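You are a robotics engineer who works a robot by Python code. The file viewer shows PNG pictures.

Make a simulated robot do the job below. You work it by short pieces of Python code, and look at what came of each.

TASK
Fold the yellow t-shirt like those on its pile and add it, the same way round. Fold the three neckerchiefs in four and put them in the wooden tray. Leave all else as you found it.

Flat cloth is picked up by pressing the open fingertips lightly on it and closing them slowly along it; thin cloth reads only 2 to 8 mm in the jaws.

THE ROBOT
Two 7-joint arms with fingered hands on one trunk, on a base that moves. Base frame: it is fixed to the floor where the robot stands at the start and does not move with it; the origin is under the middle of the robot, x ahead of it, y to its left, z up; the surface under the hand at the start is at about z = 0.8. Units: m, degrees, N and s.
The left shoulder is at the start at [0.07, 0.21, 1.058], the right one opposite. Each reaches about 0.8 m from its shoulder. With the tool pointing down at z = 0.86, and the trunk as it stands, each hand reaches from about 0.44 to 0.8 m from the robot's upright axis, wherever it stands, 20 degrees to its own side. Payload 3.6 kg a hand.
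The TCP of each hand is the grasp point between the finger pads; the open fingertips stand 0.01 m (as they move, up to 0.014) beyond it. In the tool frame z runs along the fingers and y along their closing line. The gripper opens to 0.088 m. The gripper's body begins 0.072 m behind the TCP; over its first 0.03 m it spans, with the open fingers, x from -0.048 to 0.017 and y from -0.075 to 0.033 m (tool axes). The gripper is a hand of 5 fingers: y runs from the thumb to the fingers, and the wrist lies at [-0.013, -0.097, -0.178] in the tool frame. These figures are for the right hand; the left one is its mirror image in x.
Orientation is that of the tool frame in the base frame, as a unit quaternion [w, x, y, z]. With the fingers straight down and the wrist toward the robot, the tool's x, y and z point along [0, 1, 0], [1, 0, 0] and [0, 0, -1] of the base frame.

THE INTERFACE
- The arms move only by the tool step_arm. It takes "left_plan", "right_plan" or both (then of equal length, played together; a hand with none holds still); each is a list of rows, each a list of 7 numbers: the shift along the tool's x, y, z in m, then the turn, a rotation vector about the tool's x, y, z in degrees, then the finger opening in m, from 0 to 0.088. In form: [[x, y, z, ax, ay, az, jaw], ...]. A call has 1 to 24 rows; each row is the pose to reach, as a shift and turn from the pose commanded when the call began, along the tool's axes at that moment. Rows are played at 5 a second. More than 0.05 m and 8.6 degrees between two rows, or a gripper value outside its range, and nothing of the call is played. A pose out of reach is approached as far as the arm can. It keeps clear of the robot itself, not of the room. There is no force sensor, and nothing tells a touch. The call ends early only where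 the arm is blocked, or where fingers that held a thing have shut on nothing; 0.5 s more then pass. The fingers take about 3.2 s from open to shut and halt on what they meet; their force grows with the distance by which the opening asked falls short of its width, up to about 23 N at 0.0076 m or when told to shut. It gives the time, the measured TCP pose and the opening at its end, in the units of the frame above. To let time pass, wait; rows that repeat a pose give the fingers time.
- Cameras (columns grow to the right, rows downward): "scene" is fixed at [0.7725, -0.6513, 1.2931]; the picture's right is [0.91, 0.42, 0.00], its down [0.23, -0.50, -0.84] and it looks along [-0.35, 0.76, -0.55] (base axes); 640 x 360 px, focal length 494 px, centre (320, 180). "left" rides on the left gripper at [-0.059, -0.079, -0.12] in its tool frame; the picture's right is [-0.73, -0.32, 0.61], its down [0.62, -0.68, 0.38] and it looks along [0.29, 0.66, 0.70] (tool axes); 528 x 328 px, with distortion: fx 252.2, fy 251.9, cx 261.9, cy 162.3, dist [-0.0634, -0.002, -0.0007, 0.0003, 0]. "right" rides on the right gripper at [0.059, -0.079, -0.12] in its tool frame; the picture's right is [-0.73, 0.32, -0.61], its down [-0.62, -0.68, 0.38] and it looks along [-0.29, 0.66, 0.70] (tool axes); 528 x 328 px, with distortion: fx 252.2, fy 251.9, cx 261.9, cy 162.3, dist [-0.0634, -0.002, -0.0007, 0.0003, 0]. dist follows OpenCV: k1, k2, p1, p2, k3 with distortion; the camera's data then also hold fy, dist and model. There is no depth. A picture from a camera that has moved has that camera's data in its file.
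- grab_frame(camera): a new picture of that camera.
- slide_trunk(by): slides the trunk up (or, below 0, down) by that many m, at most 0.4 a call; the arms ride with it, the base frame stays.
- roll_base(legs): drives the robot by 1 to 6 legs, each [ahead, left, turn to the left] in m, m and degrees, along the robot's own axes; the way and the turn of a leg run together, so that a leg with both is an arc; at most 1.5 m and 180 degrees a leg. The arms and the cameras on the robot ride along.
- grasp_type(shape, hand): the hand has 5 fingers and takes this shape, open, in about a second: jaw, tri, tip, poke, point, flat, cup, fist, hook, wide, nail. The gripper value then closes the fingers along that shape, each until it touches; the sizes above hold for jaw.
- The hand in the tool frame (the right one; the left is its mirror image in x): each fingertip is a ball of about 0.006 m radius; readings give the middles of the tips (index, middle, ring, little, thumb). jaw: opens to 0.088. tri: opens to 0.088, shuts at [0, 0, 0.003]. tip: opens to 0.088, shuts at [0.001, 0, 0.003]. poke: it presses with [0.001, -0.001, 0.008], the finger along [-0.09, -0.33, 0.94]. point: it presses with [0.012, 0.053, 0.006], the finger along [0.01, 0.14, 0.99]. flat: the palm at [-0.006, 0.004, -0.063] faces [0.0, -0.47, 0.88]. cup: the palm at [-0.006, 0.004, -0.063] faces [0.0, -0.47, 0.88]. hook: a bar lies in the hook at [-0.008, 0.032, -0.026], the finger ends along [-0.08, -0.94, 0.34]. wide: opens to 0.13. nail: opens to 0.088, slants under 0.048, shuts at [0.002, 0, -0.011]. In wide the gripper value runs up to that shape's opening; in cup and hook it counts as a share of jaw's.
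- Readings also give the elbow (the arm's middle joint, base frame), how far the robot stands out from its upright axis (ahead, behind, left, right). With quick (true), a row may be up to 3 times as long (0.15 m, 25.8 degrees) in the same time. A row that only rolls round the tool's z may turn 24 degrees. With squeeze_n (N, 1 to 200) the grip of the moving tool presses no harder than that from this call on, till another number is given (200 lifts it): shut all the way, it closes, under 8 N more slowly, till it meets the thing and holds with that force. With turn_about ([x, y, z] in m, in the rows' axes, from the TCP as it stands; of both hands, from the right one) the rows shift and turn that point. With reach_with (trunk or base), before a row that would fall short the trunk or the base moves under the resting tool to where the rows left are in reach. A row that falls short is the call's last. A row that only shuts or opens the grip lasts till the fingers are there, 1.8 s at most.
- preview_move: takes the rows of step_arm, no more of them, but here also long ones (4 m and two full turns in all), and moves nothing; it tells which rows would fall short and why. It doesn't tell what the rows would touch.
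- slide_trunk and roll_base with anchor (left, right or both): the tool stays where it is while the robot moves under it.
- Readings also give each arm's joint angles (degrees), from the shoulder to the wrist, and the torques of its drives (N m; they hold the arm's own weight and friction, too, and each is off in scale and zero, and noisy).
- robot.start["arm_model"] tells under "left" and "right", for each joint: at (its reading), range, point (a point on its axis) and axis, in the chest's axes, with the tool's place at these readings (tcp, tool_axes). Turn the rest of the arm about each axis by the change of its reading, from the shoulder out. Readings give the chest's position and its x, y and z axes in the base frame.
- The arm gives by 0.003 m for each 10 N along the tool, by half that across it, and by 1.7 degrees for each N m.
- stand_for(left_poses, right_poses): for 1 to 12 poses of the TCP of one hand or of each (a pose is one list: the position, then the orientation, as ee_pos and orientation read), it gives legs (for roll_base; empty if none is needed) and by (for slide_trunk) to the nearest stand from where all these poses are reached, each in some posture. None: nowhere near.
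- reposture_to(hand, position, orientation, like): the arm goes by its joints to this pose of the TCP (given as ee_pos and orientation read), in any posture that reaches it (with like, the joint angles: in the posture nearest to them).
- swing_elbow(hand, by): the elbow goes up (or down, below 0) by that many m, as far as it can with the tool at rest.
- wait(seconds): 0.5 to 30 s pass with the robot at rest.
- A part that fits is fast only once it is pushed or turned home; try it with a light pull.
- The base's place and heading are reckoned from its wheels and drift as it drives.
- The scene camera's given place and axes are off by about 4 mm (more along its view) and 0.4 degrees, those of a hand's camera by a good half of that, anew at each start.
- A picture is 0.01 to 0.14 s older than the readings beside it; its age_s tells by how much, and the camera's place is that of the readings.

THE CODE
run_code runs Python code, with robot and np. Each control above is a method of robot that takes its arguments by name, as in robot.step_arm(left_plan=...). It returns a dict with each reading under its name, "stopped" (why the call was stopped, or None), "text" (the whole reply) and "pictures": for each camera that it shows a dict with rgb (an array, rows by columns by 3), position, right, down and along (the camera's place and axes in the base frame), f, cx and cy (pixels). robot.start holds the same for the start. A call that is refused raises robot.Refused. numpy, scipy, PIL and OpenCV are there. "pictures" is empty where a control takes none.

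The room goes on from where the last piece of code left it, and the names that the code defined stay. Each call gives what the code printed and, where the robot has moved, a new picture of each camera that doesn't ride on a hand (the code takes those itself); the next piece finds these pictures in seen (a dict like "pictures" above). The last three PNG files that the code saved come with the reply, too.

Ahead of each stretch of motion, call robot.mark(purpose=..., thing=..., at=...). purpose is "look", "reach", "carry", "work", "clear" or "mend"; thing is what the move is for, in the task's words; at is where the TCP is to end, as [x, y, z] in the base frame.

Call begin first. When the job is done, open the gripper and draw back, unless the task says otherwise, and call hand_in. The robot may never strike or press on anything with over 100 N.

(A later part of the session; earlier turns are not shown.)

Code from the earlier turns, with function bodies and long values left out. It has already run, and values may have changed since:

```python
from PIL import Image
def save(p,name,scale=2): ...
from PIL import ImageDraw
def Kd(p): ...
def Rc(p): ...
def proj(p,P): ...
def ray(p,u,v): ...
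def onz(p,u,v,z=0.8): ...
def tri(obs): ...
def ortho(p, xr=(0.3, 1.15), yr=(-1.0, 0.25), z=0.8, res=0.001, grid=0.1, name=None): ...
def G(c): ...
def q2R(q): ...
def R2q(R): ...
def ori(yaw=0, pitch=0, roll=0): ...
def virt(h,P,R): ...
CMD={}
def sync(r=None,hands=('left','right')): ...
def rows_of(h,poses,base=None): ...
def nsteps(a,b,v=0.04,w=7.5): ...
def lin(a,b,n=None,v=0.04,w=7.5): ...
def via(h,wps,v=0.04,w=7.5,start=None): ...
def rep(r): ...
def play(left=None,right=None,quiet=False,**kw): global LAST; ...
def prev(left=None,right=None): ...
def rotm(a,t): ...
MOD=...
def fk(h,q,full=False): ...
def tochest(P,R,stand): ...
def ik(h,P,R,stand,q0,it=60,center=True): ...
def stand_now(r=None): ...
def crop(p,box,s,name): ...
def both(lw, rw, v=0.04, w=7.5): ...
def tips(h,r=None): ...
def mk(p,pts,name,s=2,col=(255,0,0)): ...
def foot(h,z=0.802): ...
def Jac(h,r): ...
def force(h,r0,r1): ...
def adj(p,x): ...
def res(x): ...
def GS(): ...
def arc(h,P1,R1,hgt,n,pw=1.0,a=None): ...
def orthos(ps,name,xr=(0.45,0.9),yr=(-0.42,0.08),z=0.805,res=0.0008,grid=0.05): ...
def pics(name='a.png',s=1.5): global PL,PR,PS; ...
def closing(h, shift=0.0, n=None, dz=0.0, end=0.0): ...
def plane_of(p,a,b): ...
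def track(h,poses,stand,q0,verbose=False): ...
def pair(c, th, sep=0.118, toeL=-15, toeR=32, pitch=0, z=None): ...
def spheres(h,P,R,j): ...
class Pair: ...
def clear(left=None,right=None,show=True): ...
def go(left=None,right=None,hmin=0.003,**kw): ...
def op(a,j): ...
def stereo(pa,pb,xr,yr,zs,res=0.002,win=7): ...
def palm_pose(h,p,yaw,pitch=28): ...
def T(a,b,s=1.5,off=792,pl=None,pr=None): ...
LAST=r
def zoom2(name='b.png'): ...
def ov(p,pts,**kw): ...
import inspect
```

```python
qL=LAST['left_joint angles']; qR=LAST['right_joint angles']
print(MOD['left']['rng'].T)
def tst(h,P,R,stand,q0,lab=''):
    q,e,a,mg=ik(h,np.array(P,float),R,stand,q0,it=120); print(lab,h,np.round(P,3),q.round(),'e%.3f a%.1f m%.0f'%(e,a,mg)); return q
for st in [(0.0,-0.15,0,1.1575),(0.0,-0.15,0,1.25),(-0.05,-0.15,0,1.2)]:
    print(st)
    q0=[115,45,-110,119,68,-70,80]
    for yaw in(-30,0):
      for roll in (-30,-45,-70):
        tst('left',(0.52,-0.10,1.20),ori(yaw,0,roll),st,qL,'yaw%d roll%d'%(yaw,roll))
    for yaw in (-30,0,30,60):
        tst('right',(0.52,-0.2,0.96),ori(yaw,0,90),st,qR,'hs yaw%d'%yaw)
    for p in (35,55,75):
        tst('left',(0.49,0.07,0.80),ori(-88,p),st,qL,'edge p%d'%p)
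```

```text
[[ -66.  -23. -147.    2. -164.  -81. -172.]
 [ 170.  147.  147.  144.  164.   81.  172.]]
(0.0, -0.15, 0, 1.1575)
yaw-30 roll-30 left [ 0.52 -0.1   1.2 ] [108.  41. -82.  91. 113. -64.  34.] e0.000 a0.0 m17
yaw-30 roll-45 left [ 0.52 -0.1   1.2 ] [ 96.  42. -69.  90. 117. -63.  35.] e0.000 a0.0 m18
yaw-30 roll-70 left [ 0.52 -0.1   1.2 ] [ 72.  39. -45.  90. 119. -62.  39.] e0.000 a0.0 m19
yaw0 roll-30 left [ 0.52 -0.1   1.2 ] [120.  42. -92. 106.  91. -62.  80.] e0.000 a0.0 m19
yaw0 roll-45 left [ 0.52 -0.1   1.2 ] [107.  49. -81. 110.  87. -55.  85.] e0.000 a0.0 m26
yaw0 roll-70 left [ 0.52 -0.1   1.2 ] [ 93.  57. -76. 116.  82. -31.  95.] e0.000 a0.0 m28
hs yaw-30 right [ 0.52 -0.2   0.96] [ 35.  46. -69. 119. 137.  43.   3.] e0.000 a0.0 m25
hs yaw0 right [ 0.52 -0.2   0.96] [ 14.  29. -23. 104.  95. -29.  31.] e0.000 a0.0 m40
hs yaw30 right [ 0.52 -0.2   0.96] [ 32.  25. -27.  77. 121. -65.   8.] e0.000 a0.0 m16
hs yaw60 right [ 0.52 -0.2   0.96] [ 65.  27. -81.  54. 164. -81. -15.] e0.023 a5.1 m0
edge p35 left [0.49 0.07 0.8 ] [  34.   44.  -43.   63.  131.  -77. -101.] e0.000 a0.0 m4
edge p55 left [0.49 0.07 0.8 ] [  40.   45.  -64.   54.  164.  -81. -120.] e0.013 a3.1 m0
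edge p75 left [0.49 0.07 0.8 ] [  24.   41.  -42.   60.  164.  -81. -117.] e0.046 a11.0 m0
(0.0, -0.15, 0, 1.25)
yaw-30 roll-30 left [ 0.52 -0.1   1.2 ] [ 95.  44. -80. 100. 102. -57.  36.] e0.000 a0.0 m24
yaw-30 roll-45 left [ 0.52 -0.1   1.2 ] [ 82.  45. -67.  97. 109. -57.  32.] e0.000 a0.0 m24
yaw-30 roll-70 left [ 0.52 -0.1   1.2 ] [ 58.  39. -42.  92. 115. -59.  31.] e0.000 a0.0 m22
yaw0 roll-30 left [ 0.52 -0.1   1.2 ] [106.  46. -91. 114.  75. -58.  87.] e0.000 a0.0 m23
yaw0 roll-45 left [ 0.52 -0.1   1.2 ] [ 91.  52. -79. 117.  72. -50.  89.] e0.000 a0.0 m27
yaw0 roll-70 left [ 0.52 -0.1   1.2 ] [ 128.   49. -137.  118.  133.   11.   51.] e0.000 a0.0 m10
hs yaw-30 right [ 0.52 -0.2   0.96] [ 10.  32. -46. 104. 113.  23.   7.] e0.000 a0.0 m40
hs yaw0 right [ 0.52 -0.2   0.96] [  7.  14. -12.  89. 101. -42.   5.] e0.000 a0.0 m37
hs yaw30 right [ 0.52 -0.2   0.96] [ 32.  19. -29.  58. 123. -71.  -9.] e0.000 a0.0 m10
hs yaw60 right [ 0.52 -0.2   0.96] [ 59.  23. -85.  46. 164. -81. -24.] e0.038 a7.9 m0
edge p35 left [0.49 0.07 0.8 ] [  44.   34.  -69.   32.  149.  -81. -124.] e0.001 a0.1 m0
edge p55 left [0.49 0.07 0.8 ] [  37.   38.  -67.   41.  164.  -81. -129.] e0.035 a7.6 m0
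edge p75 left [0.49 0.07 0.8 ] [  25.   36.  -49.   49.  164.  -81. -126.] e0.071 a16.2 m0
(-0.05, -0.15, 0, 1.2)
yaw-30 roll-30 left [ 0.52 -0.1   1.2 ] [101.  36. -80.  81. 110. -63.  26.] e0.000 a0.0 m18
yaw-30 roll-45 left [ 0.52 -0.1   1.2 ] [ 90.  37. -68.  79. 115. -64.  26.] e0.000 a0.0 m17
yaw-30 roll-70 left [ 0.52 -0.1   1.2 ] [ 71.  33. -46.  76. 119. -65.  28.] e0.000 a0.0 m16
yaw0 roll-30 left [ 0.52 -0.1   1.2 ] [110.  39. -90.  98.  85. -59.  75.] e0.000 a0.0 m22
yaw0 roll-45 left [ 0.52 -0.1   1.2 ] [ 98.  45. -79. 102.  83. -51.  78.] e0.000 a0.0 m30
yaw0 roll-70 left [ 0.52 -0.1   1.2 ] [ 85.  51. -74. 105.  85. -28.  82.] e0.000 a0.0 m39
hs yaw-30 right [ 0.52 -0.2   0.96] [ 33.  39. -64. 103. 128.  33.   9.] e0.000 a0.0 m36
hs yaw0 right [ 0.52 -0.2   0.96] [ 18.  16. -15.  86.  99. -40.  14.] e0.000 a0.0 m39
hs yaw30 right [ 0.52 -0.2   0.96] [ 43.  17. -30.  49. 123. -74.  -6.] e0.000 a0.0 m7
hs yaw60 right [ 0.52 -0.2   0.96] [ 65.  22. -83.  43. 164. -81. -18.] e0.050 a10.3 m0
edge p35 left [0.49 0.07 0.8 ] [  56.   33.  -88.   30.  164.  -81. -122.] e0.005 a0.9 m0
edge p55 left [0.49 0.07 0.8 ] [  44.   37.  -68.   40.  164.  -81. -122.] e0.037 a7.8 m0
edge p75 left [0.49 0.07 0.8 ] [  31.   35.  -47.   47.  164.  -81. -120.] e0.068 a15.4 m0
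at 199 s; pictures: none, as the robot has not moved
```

```python
robot.mark(purpose='carry',thing='blue neckerchief',at=[0.593,-0.44,1.20])
L,Rr=both([((0.612,-0.421,0.835),None,None,0.0125),((0.610,-0.423,0.89),ori(-80,0,-5),None,0.025)],
          [((0.598,-0.587,0.885),None,None),((0.595,-0.595,0.93),ori(75,3,10),0.05)])
r=go(L,Rr); pics('a.png')
```

```text
clear: hands 0.066 (row 0) poles 0.088 (row 5) wall 0.294
left [ 0.609  -0.4236  0.89  ] err [-1.  -0.6  0. ] ang 0.2 jaw 0.0003 elbow [0.409, -0.129, 1.134] q [86.1, 35.8, -100.4, 83.8, 117.1, -49.8, -43.0]
right [ 0.5952 -0.5952  0.9305] err [ 0.2 -0.2  0.5] ang 0.5 jaw 0.0493 elbow [0.382, -0.893, 1.143] q [87.4, 42.8, -96.7, 88.2, 121.8, -53.2, -40.8]
t 200.5 stopped None base [0.0726, -0.4917, -0.5] chest [0.0748, -0.4926, 1.1577]
at 201 s; pictures: scene, a.png
```

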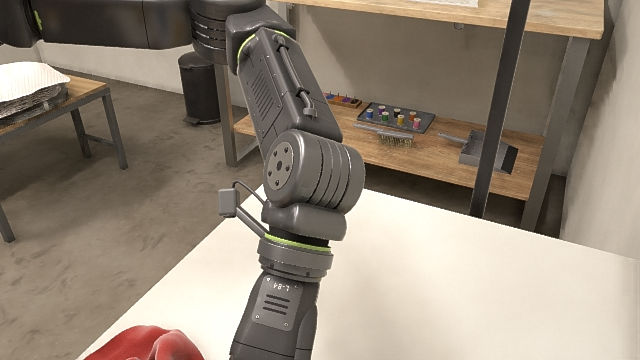

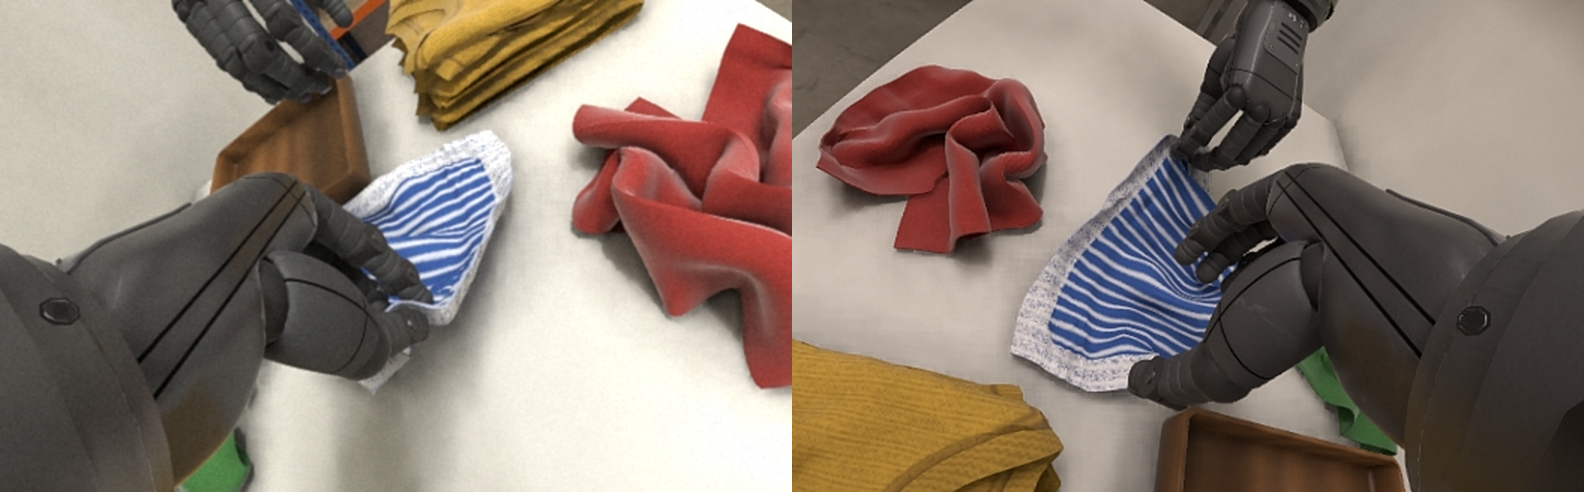

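```python
L,Rr=both([((0.597,-0.435,1.195),ori(-15,0,-45),None,0.03)],
          [((0.59,-0.67,1.00),ori(0,0,80),0.06)],w=8)
st=stand_now()
for h,pl in (('left',L),('right',Rr)):
    o=track(h,pl,st,LAST[h+'_joint angles']); print(h,o[-1][0].round(),min(x[3] for x in o),max(x[1] for x in o))
r=go(L,Rr)
pics('a.png')
```

```text
left [ 98.  49. -72. 102. 102. -56.  57.] 21.716469363712903 9.16650728542506e-06
right [ 12.  40.  -5. 106. 100. -47.  32.] 19.506263872653804 1.2850740618482266e-07
clear: hands 0.089 (row 0) poles 0.065 (row 2) wall 0.299
left [ 0.5967 -0.4357  1.1955] err [-0.3 -0.7  0.5] ang 0.3 jaw 0.0 elbow [0.334, -0.07, 1.274] q [123.4, 49.3, -105.7, 102.4, 121.1, -39.9, 48.8]
right [ 0.5903 -0.6706  1.001 ] err [ 0.3 -0.6  1. ] ang 0.3 jaw 0.0605 elbow [0.233, -0.979, 1.059] q [36.0, 67.6, -49.8, 106.3, 152.6, -20.5, -1.7]
t 204.4 stopped None base [0.0726, -0.4917, -0.5] chest [0.074, -0.4927, 1.1586]
at 205 s; pictures: scene, a.png
```

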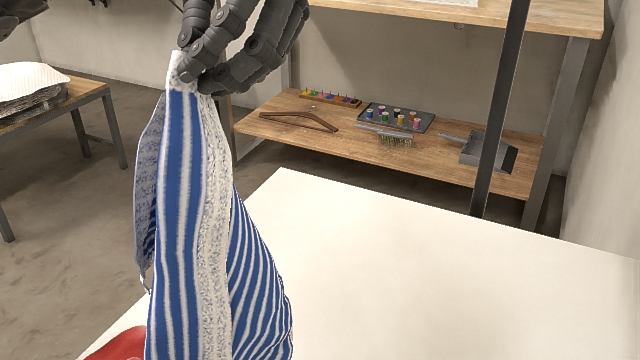

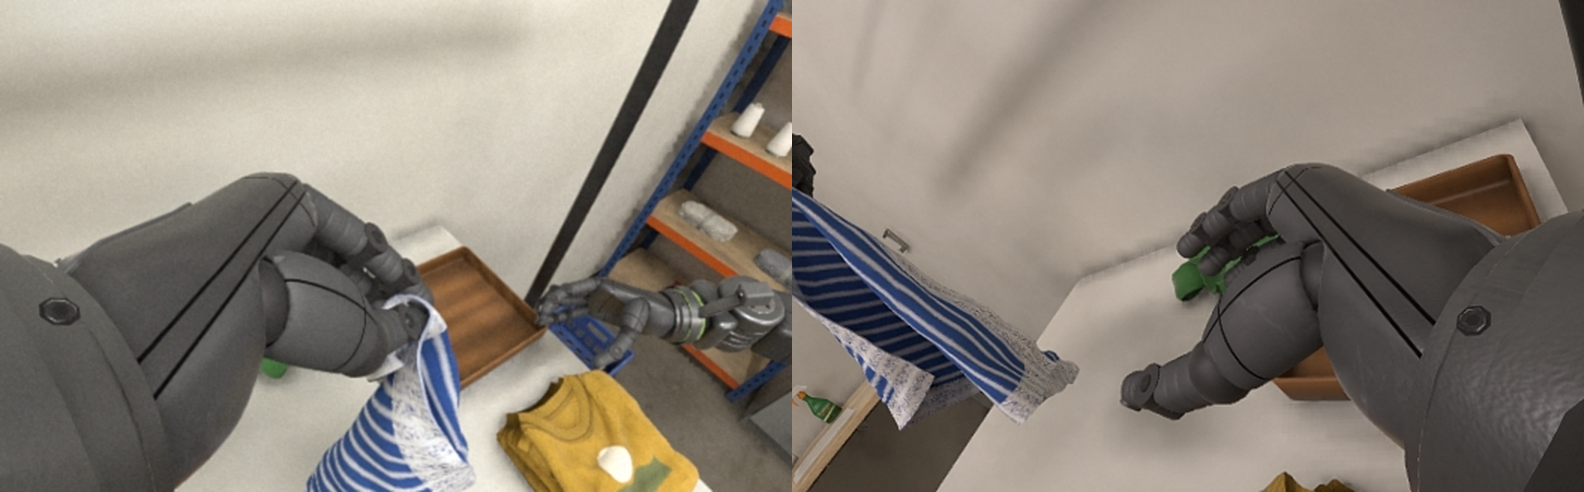

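```python
robot.mark(purpose='carry',thing='blue neckerchief',at=[0.52,-0.09,1.195])
r=robot.roll_base(legs=[[-0.078,0.345,0.0]]); LAST=r; keep=dict(CMD); sync(); rep(r)
pics('a.png'); save(PS,'b.png',2)
```

```text
left [ 0.5213 -0.0968  1.1952] err [0. 0. 0.] ang 0.0 jaw 0.0 elbow [0.261, 0.272, 1.274] q [123.3, 49.1, -105.6, 102.0, 121.5, -40.5, 48.7]
right [ 0.5133 -0.3306  1.    ] err [0. 0. 0.] ang 0.0 jaw 0.0605 elbow [0.154, -0.636, 1.058] q [35.9, 67.6, -49.8, 106.4, 152.5, -20.4, -1.7]
t 207.3 stopped None base [-0.0058, -0.1466, -0.6] chest [-0.0017, -0.1509, 1.1586]
at 208 s; pictures: scene, a.png, b.png
```

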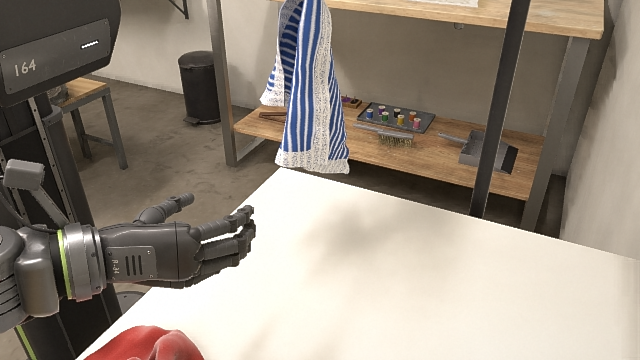

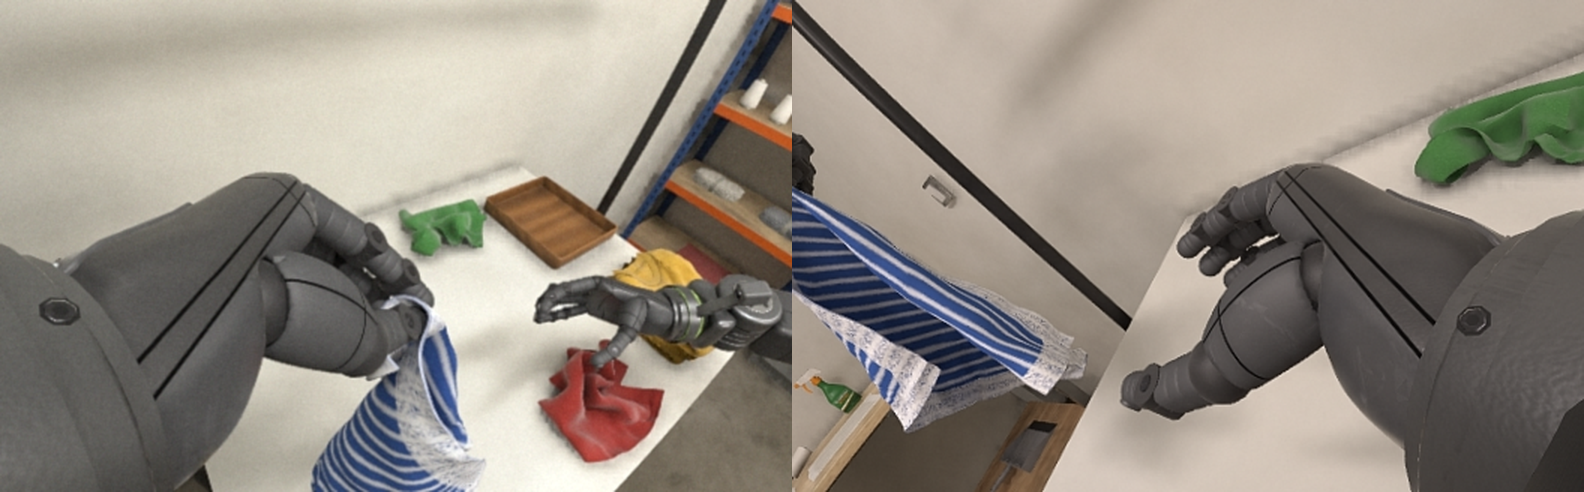

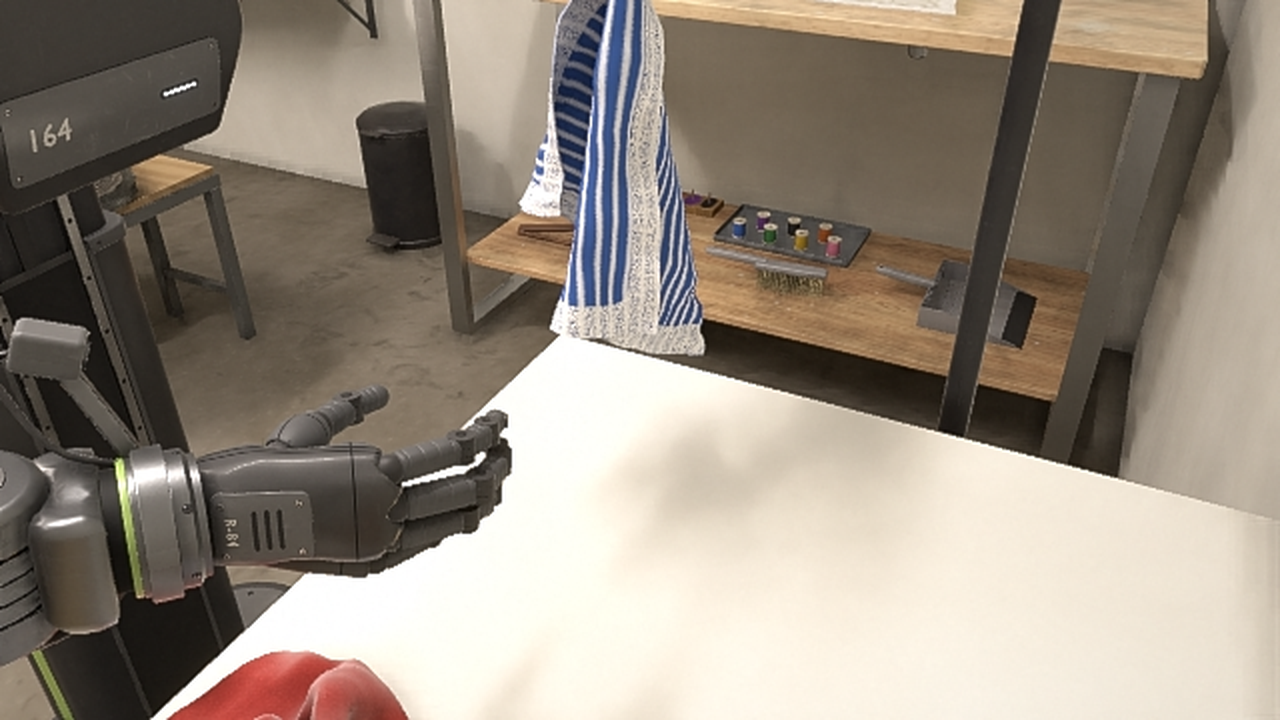

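```python
pics('c.png')
crop(PS,(230,0,390,190),5,'a.png'); crop(PR,(0,100,220,310),4.5,'b.png'); crop(PL,(190,170,350,328),5,'c.png')
```

```text
at 211 s; pictures: a.png, b.png, c.png
```

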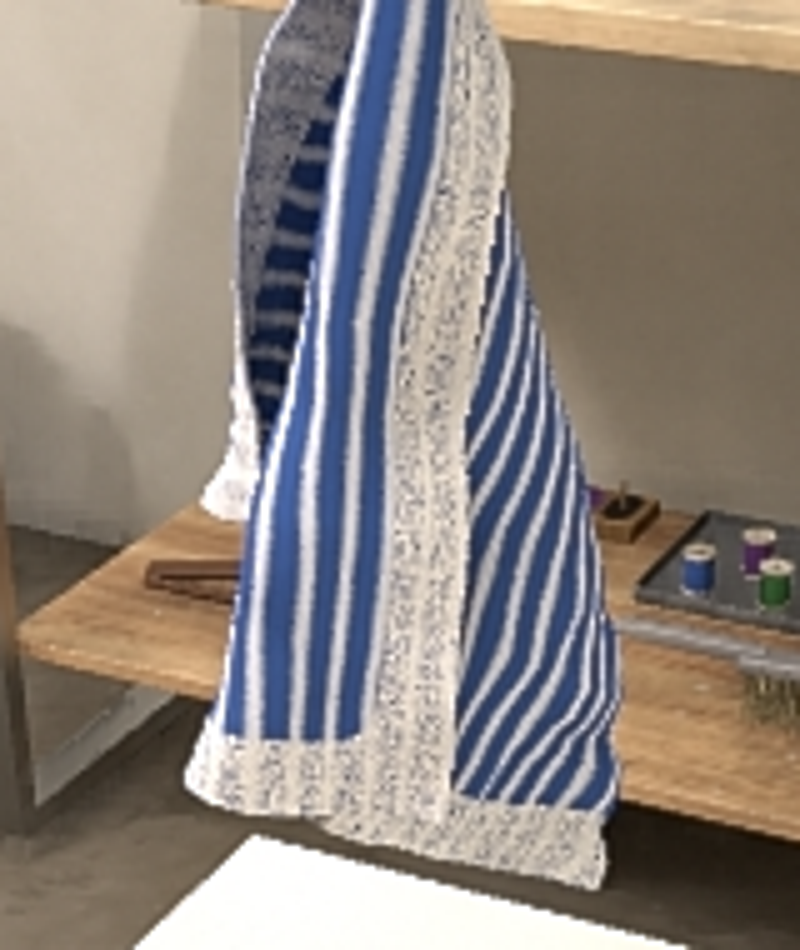

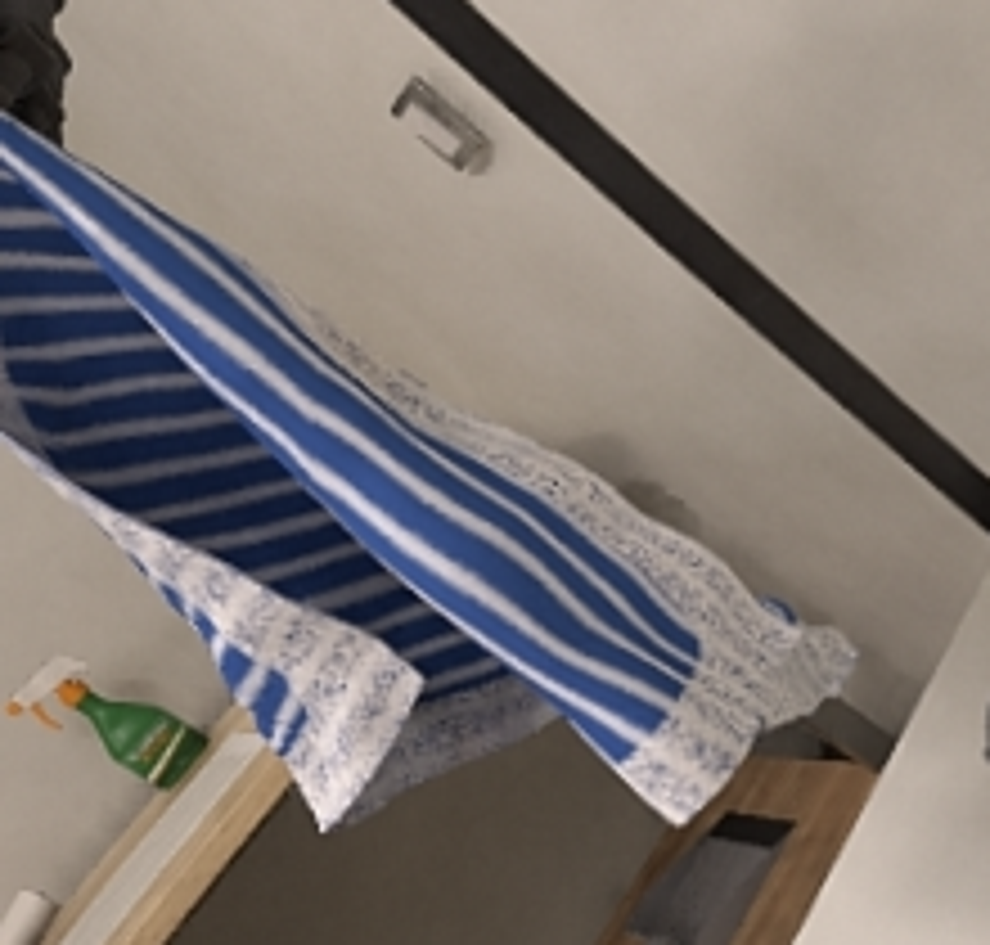

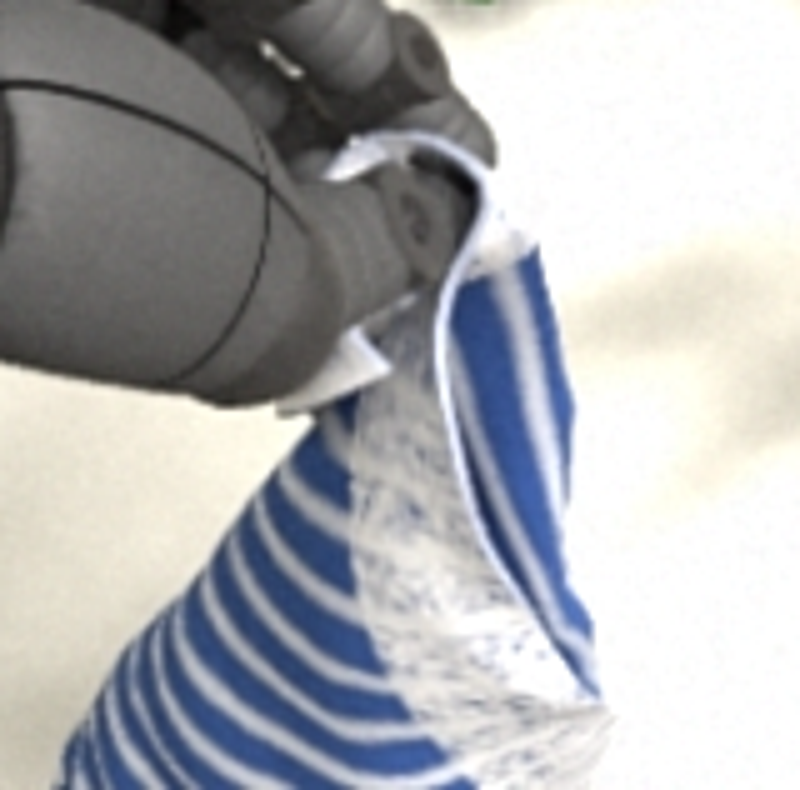

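```python
S=lambda u,v:(PS,230+u/5,v/5); Rc=lambda u,v:(PR,u/4.5,100+v/4.5); Lc=lambda u,v:(PL,190+u/5,170+v/5)
print('B?',tri([S(245,520),Rc(420,682)]),tri([S(205,505),Rc(420,682)]),tri([Lc(612,718),Rc(420,682)]))
print('tip',tri([S(205,505),Rc(325,830)]))
print('D',tri([S(445,820),Rc(760,720)]))
print('Dfield',tri([S(365,740),Rc(697,640)]))
print('fold',tri([S(190,780),Rc(680,825)]))
print('C',tri([S(598,888),Rc(855,660)]))
save(PL,'a.png',2.5); crop(PS,(245,40,305,130),10,'b.png')
```

```text
Traceback (most recent call last):
  File "code89", line 2, in <module>
    print('B?',tri([S(245,520),Rc(420,682)]),tri([S(205,505),Rc(420,682)]),tri([Lc(612,718),Rc(420,682)]))
               ~~~^^^^^^^^^^^^^^^^^^^^^^^^^^
  File "code2", line 31, in tri
    r=ray(p,u,v); M=np.eye(3)-np.outer(r,r); A+=M; b+=M@p['position']
  File "code2", line 25, in ray
    r=Rc(p).T@np.array([n[0],n[1],1.]); return r/np.linalg.norm(r)
      ~~^^^
TypeError: <lambda>() missing 1 required positional argument: 'v'
at 211 s; pictures: none, as the robot has not moved
```

```python
import linecache
def Rc(p): return np.array([p['right'],p['down'],p['along']])
allsrc={k:''.join(linecache.getlines(k)) for k in ['code%d'%i for i in range(1,89)]}
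import re
print([k for k,v in allsrc.items() if re.search(r'def (S|Lc)\(',v)])
def t3(*o):
    X,e=tri(list(o)); return X.round(4),round(max(e),4)
s_=lambda u,v:(PS,230+u/5,v/5); r_=lambda u,v:(PR,u/4.5,100+v/4.5); l_=lambda u,v:(PL,190+u/5,170+v/5)
print('B?',t3(s_(245,520),r_(420,682)),t3(s_(205,505),r_(420,682)),t3(l_(612,718),r_(420,682)))
print('tip',t3(s_(205,505),r_(325,830)))
print('D',t3(s_(445,820),r_(760,720)))
print('Dfield',t3(s_(365,740),r_(697,640)))
print('fold',t3(s_(190,780),r_(680,825)))
print('C',t3(s_(598,888),r_(855,660)))
save(PL,'a.png',2.5); crop(PS,(245,40,305,130),10,'b.png')
```

```text
[]
B? (array([ 0.4774, -0.1305,  1.0264]), 0.0015) (array([ 0.4742, -0.1438,  1.0318]), 0.0047) (array([ 0.4746, -0.1395,  1.0265]), 0.0022)
tip (array([ 0.4457, -0.0983,  1.0145]), 0.0009)
D (array([ 0.522 , -0.1011,  0.9338]), 0.0013)
Dfield (array([ 0.518 , -0.1433,  0.9791]), 0.0007)
fold (array([ 0.4766, -0.1643,  0.9665]), 0.0001)
C (array([ 0.561 , -0.0777,  0.9064]), 0.0002)
at 211 s; pictures: a.png, b.png
```

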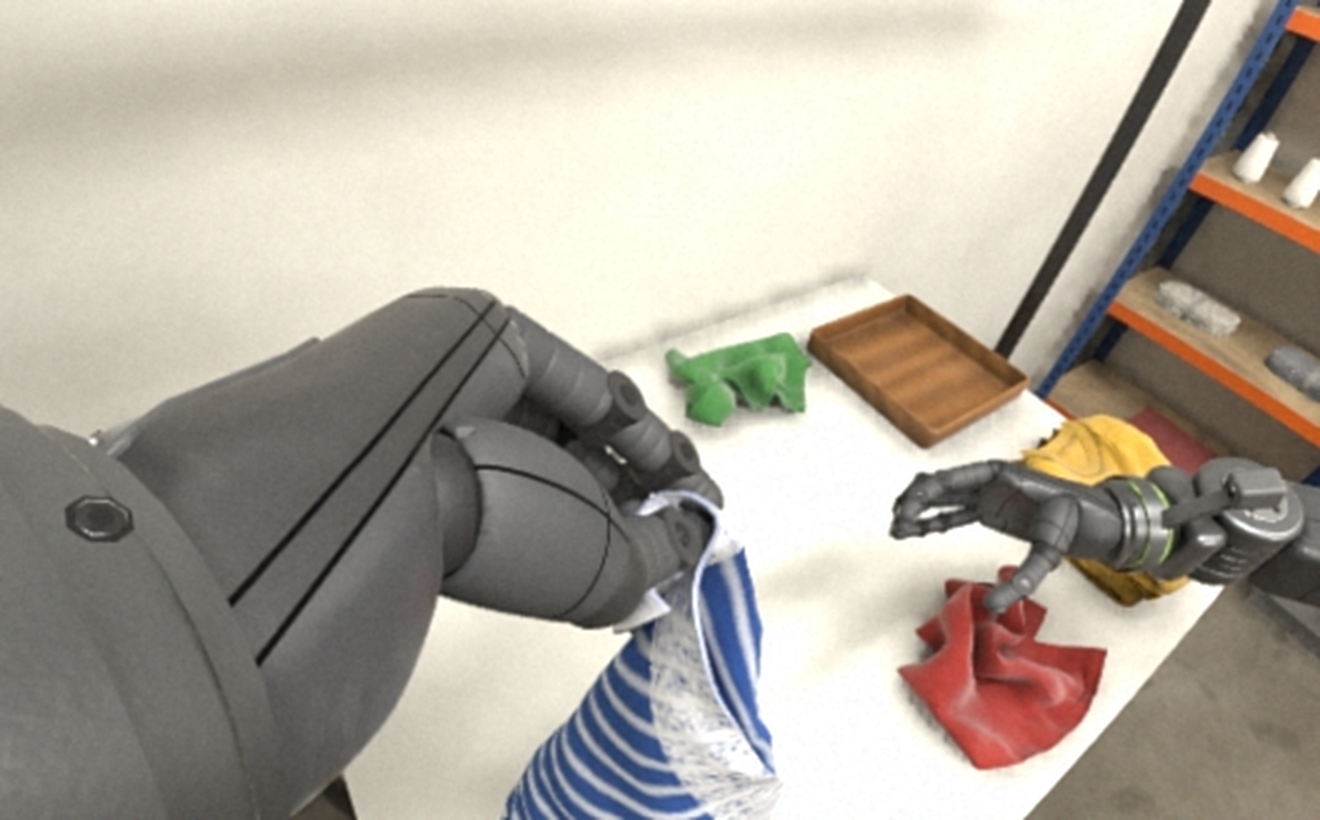

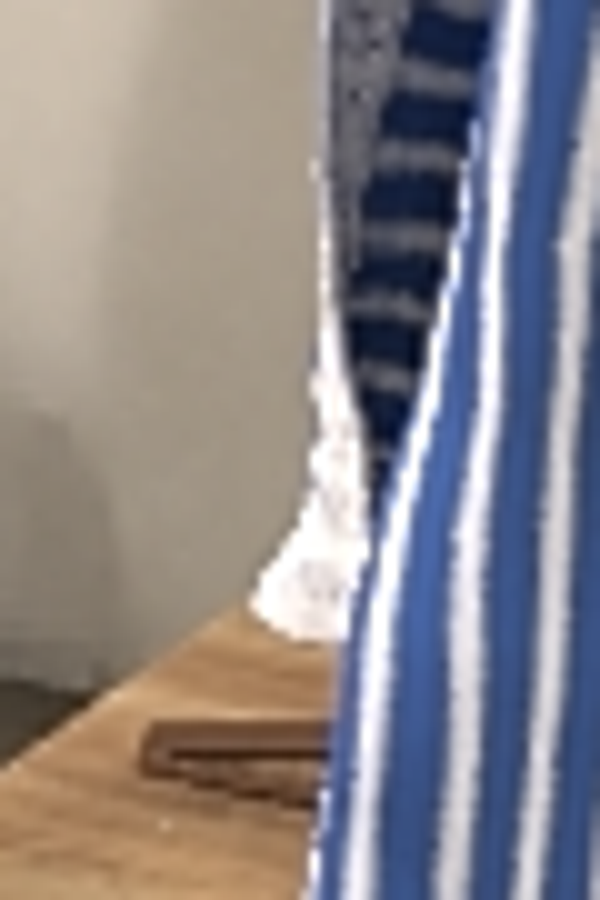

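```python
print(proj(PL,[[0.561,-0.0777,0.9064],[0.53,-0.14,0.955]]), 190+385/5,170+370/5)
robot.mark(purpose='reach',thing='blue neckerchief, second corner',at=[0.49,-0.29,1.0])
L,Rr=both([((0.52,-0.085,1.18),ori(-10,0,10),0.0,0.02)],
          [((0.495,-0.30,1.0),ori(10,0,85),0.06)],w=6)
st=stand_now()
for h,pl in (('left',L),('right',Rr)):
    o=track(h,pl,st,LAST[h+'_joint angles']); print(h,o[-1][0].round(),min(x[3] for x in o),max(x[1] for x in o))
r=go(L,Rr)
pics('a.png')
```

```text
[[224.79001424 305.05357325]
 [273.9867368  289.48665354]] 267.0 244.0
left [ 136.   26. -112.   99.   94.  -73.   58.] 8.322175612926443 1.616872066212311e-05
right [ 14.  36.  -7. 102. 109. -54.  25.] 26.582337154729288 8.371556377738716e-06
clear: hands 0.266 (row 9) poles 0.186 (row 0) wall 0.393
left [ 0.5187 -0.0828  1.1803] err [-1.3  2.2  0.3] ang 0.2 jaw 0.0 elbow [0.257, 0.162, 1.38] q [142.3, 24.4, -119.0, 100.6, 98.5, -67.3, 57.9]
right [ 0.4947 -0.299   1.0008] err [-0.3  1.   0.8] ang 0.3 jaw 0.0605 elbow [0.161, -0.611, 1.011] q [27.5, 57.8, -36.8, 102.9, 141.9, -34.2, 5.3]
t 213.7 stopped None base [-0.0059, -0.1463, -0.6] chest [-0.0024, -0.1489, 1.1588]
at 214 s; pictures: scene, a.png
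```

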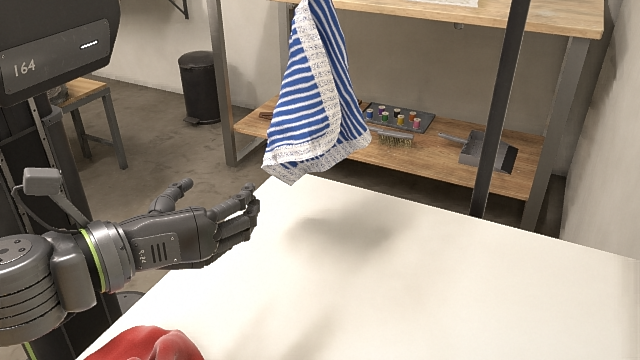

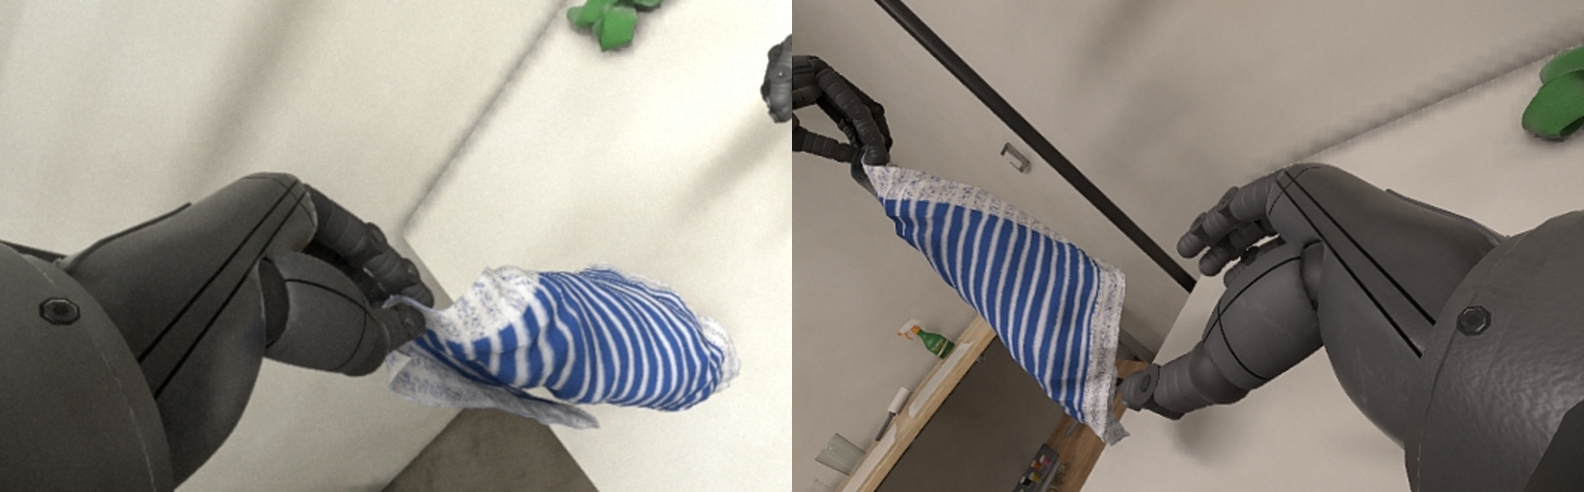

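```python
r=robot.wait(seconds=3); LAST=r
pics('c.png'); p1=PS
crop(PS,(230,0,390,200),5,'a.png'); crop(PR,(0,60,260,328),3.5,'b.png')
```

```text
at 220 s; pictures: scene, c.png, a.png, b.png
```

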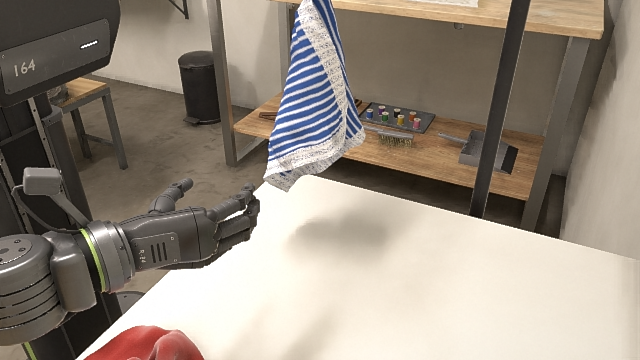

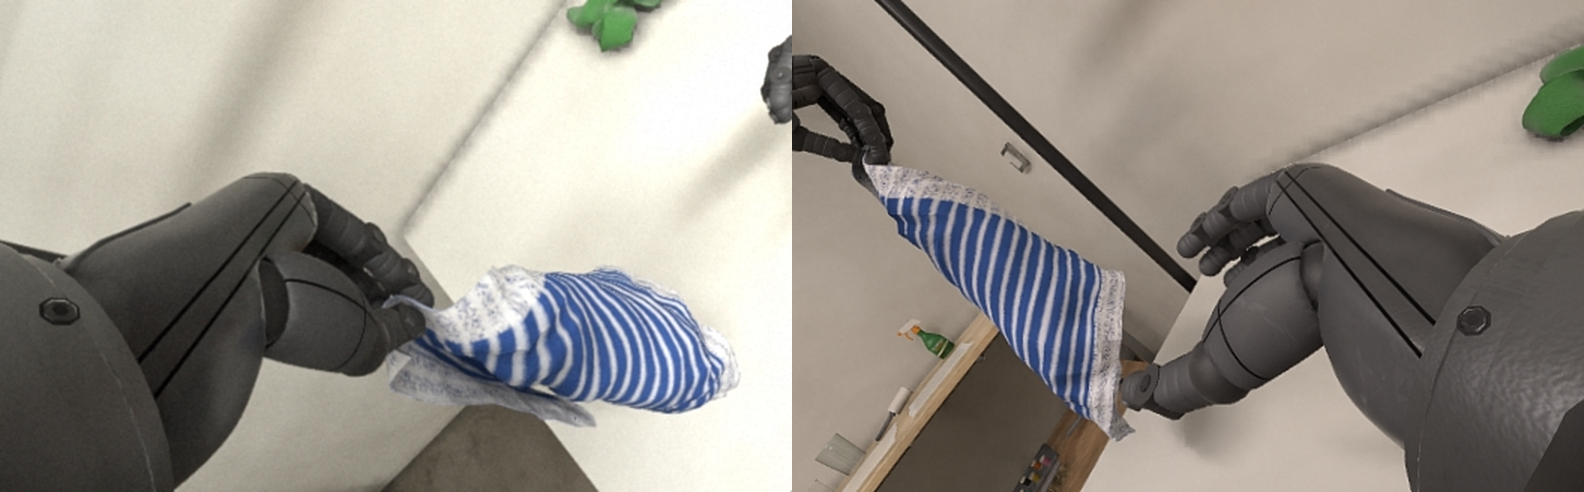

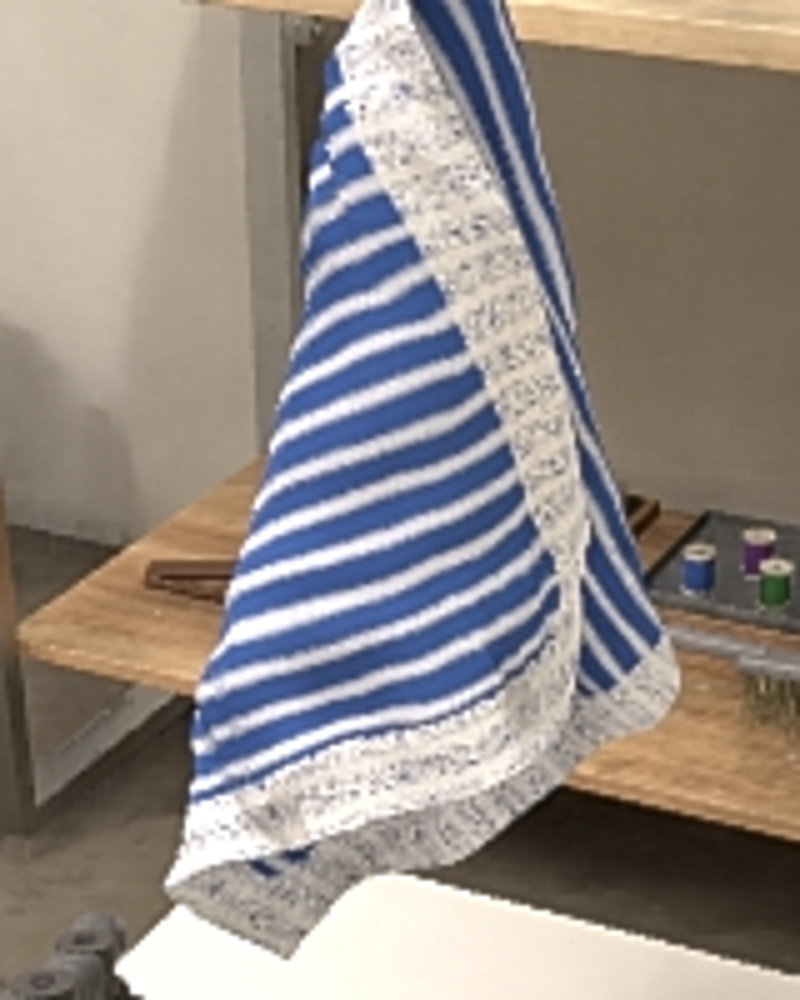

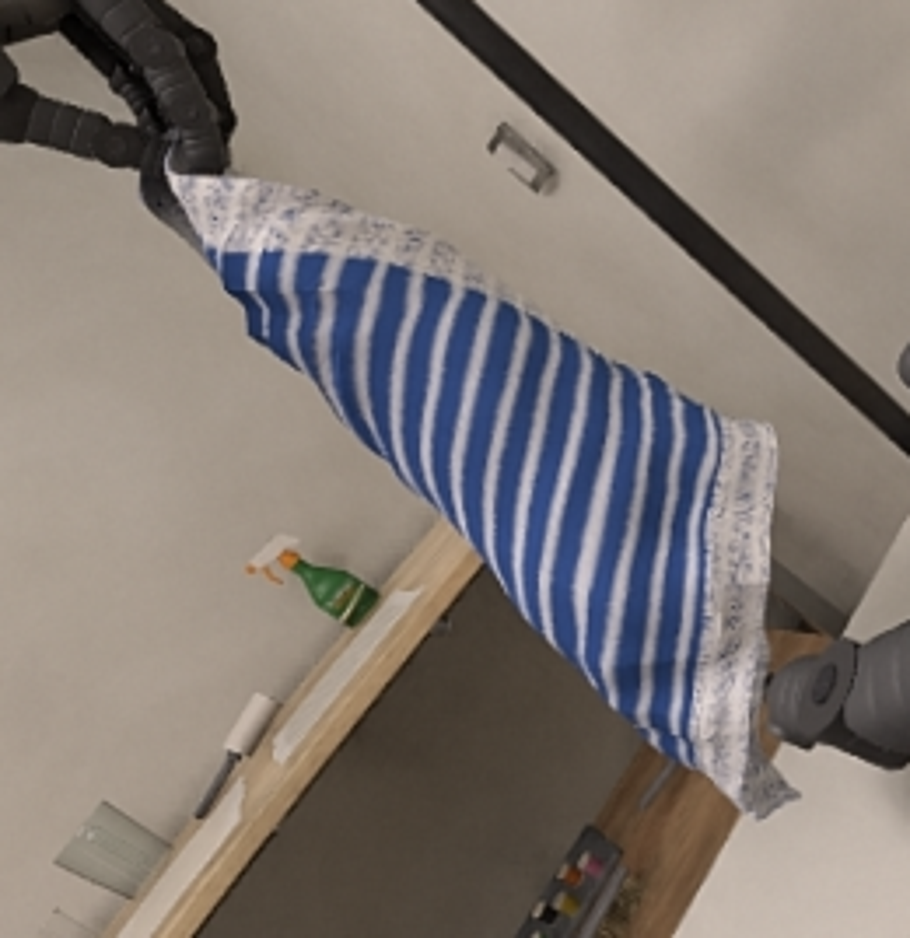

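```python
def epi(pa,ua,va,pb,zs=(0.1,0.7),n=25):
    r=ray(pa,ua,va); return [(round(t,3),proj(pb,pa['position']+t*r)[0]) for t in np.linspace(*zs,n)]
s_=lambda u,v:(PS,230+u/5,v/5); r_=lambda u,v:(PR,u/3.5,60+v/3.5)
print('B',t3(s_(578,690),r_(775,425)),t3(s_(590,560),r_(775,425)),t3(s_(580,640),r_(775,425)))
print('Bf',t3(s_(558,590),r_(718,415)))
print('BC fold',t3(s_(168,885),r_(758,815)),t3(s_(168,885),r_(765,740)))
print('field at fold',t3(s_(193,800),r_(693,765)))
print('C',t3(s_(288,955),r_(798,797)))
def epidraw(pa,pts,pb,box,s,name,zs=(0.08,0.7)):
    I=Image.fromarray(pb['rgb'].astype(np.uint8)).crop(box).resize((int((box[2]-box[0])*s),int((box[3]-box[1])*s)),Image.BICUBIC); D=ImageDraw.Draw(I)
    for k,(u,v) in enumerate(pts):
        r=ray(pa,u,v); c=[(255,0,0),(0,200,0),(255,0,255),(0,160,255),(255,140,0)][k%5]
        for t in np.arange(zs[0],zs[1],0.01):
            q=(proj(pb,pa['position']+t*r)[0]+0.5-box[:2])*s
            D.ellipse([q[0]-1.5,q[1]-1.5,q[0]+1.5,q[1]+1.5],fill=c)
    I.save(name)
epidraw(PR,[r_(775,425)[1:],r_(718,415)[1:],r_(767,582)[1:]],PS,(230,0,390,200),5,'a.png')
epidraw(PR,[r_(775,425)[1:],r_(718,415)[1:],r_(767,582)[1:]],PL,(240,150,520,310),4,'b.png')
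```

```text
B (array([ 0.5701, -0.1219,  0.983 ]), 0.0106) (array([ 0.5687, -0.114 ,  0.9979]), 0.0274) (array([ 0.5692, -0.119 ,  0.9888]), 0.0171)
Bf (array([ 0.5608, -0.113 ,  1.0034]), 0.013)
BC fold (array([ 0.4539, -0.1428,  0.912 ]), 0.0029) (array([ 0.4714, -0.1701,  0.9352]), 0.0004)
field at fold (array([ 0.4569, -0.1311,  0.9354]), 0.0024)
C (array([ 0.4703, -0.1023,  0.8724]), 0.0007)
at 220 s; pictures: a.png, b.png
```

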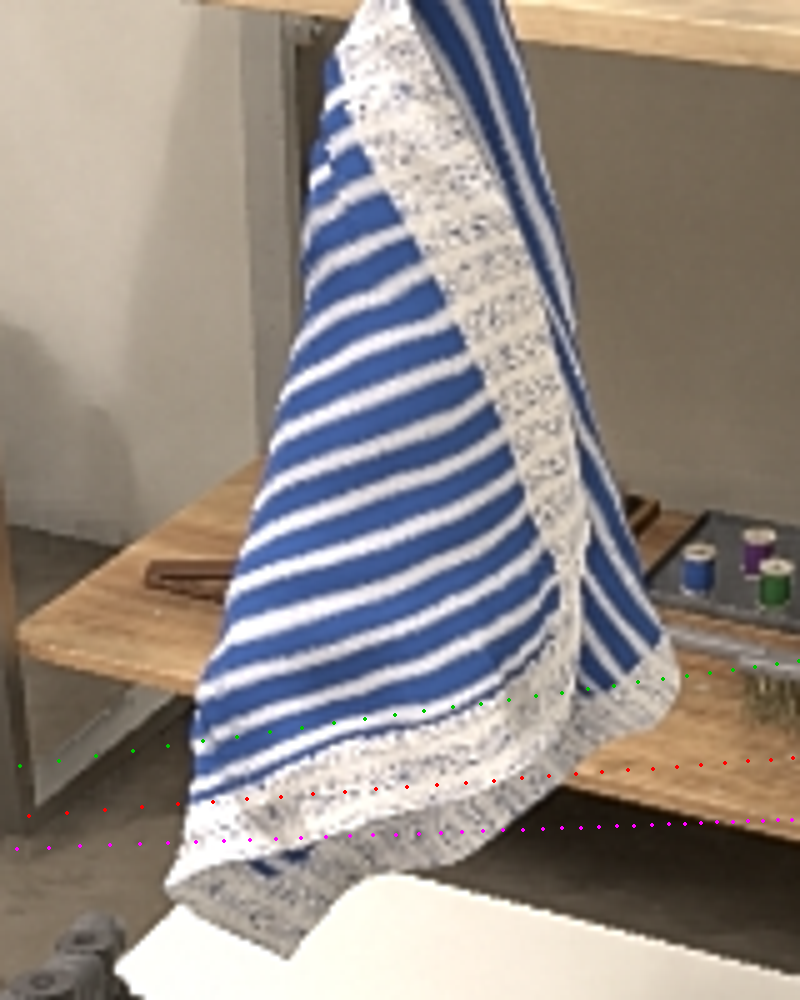

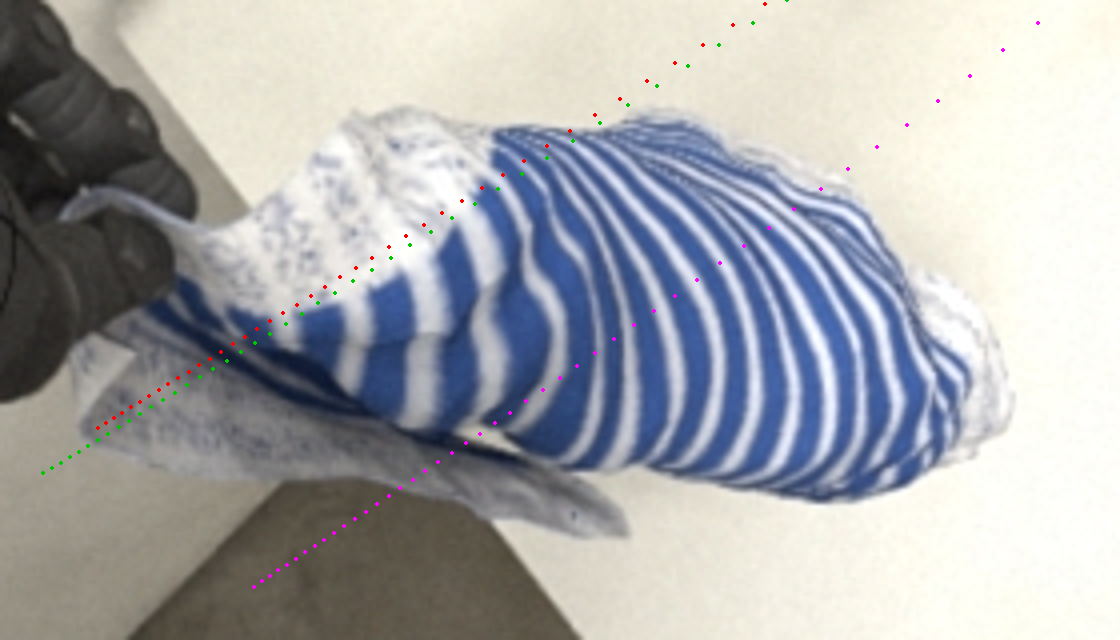

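```python
Lp=via('left',[((0.52,-0.085,1.18),ori(-65,0,10),None),((0.52,-0.085,1.18),ori(-120,0,10),None)],w=7)
o=track('left',Lp,stand_now(),LAST['left_joint angles']); print(o[-1][0].round(),min(x[3] for x in o),max(x[1] for x in o))
r=go(Lp,None)
r=robot.wait(seconds=2); LAST=r
pics('c.png')
crop(PS,(230,0,390,200),5,'a.png'); crop(PR,(0,60,260,328),3.5,'b.png')
```

```text
[ 125.   25. -115.   69.  158.  -81.  -87.] 0.0 0.00029864203587154174
clear: hands 0.253 (row 15) poles 0.106 (row 15) wall 0.352
left [ 0.5195 -0.0824  1.1804] err [-0.5  2.6  0.4] ang 0.1 jaw 0.0 elbow [0.306, 0.172, 1.319] q [126.5, 26.7, -115.2, 70.3, 157.9, -80.6, -86.2]
right [ 0.4948 -0.2979  1.0004] err [-0.2  2.1  0.4] ang 0.2 jaw 0.0605 elbow [0.161, -0.61, 1.011] q [27.4, 57.7, -36.9, 103.0, 141.9, -34.1, 5.3]
t 224.3 stopped None base [-0.0059, -0.1463, -0.6] chest [-0.0018, -0.1484, 1.1589]
at 227 s; pictures: scene, c.png, a.png, b.png
```

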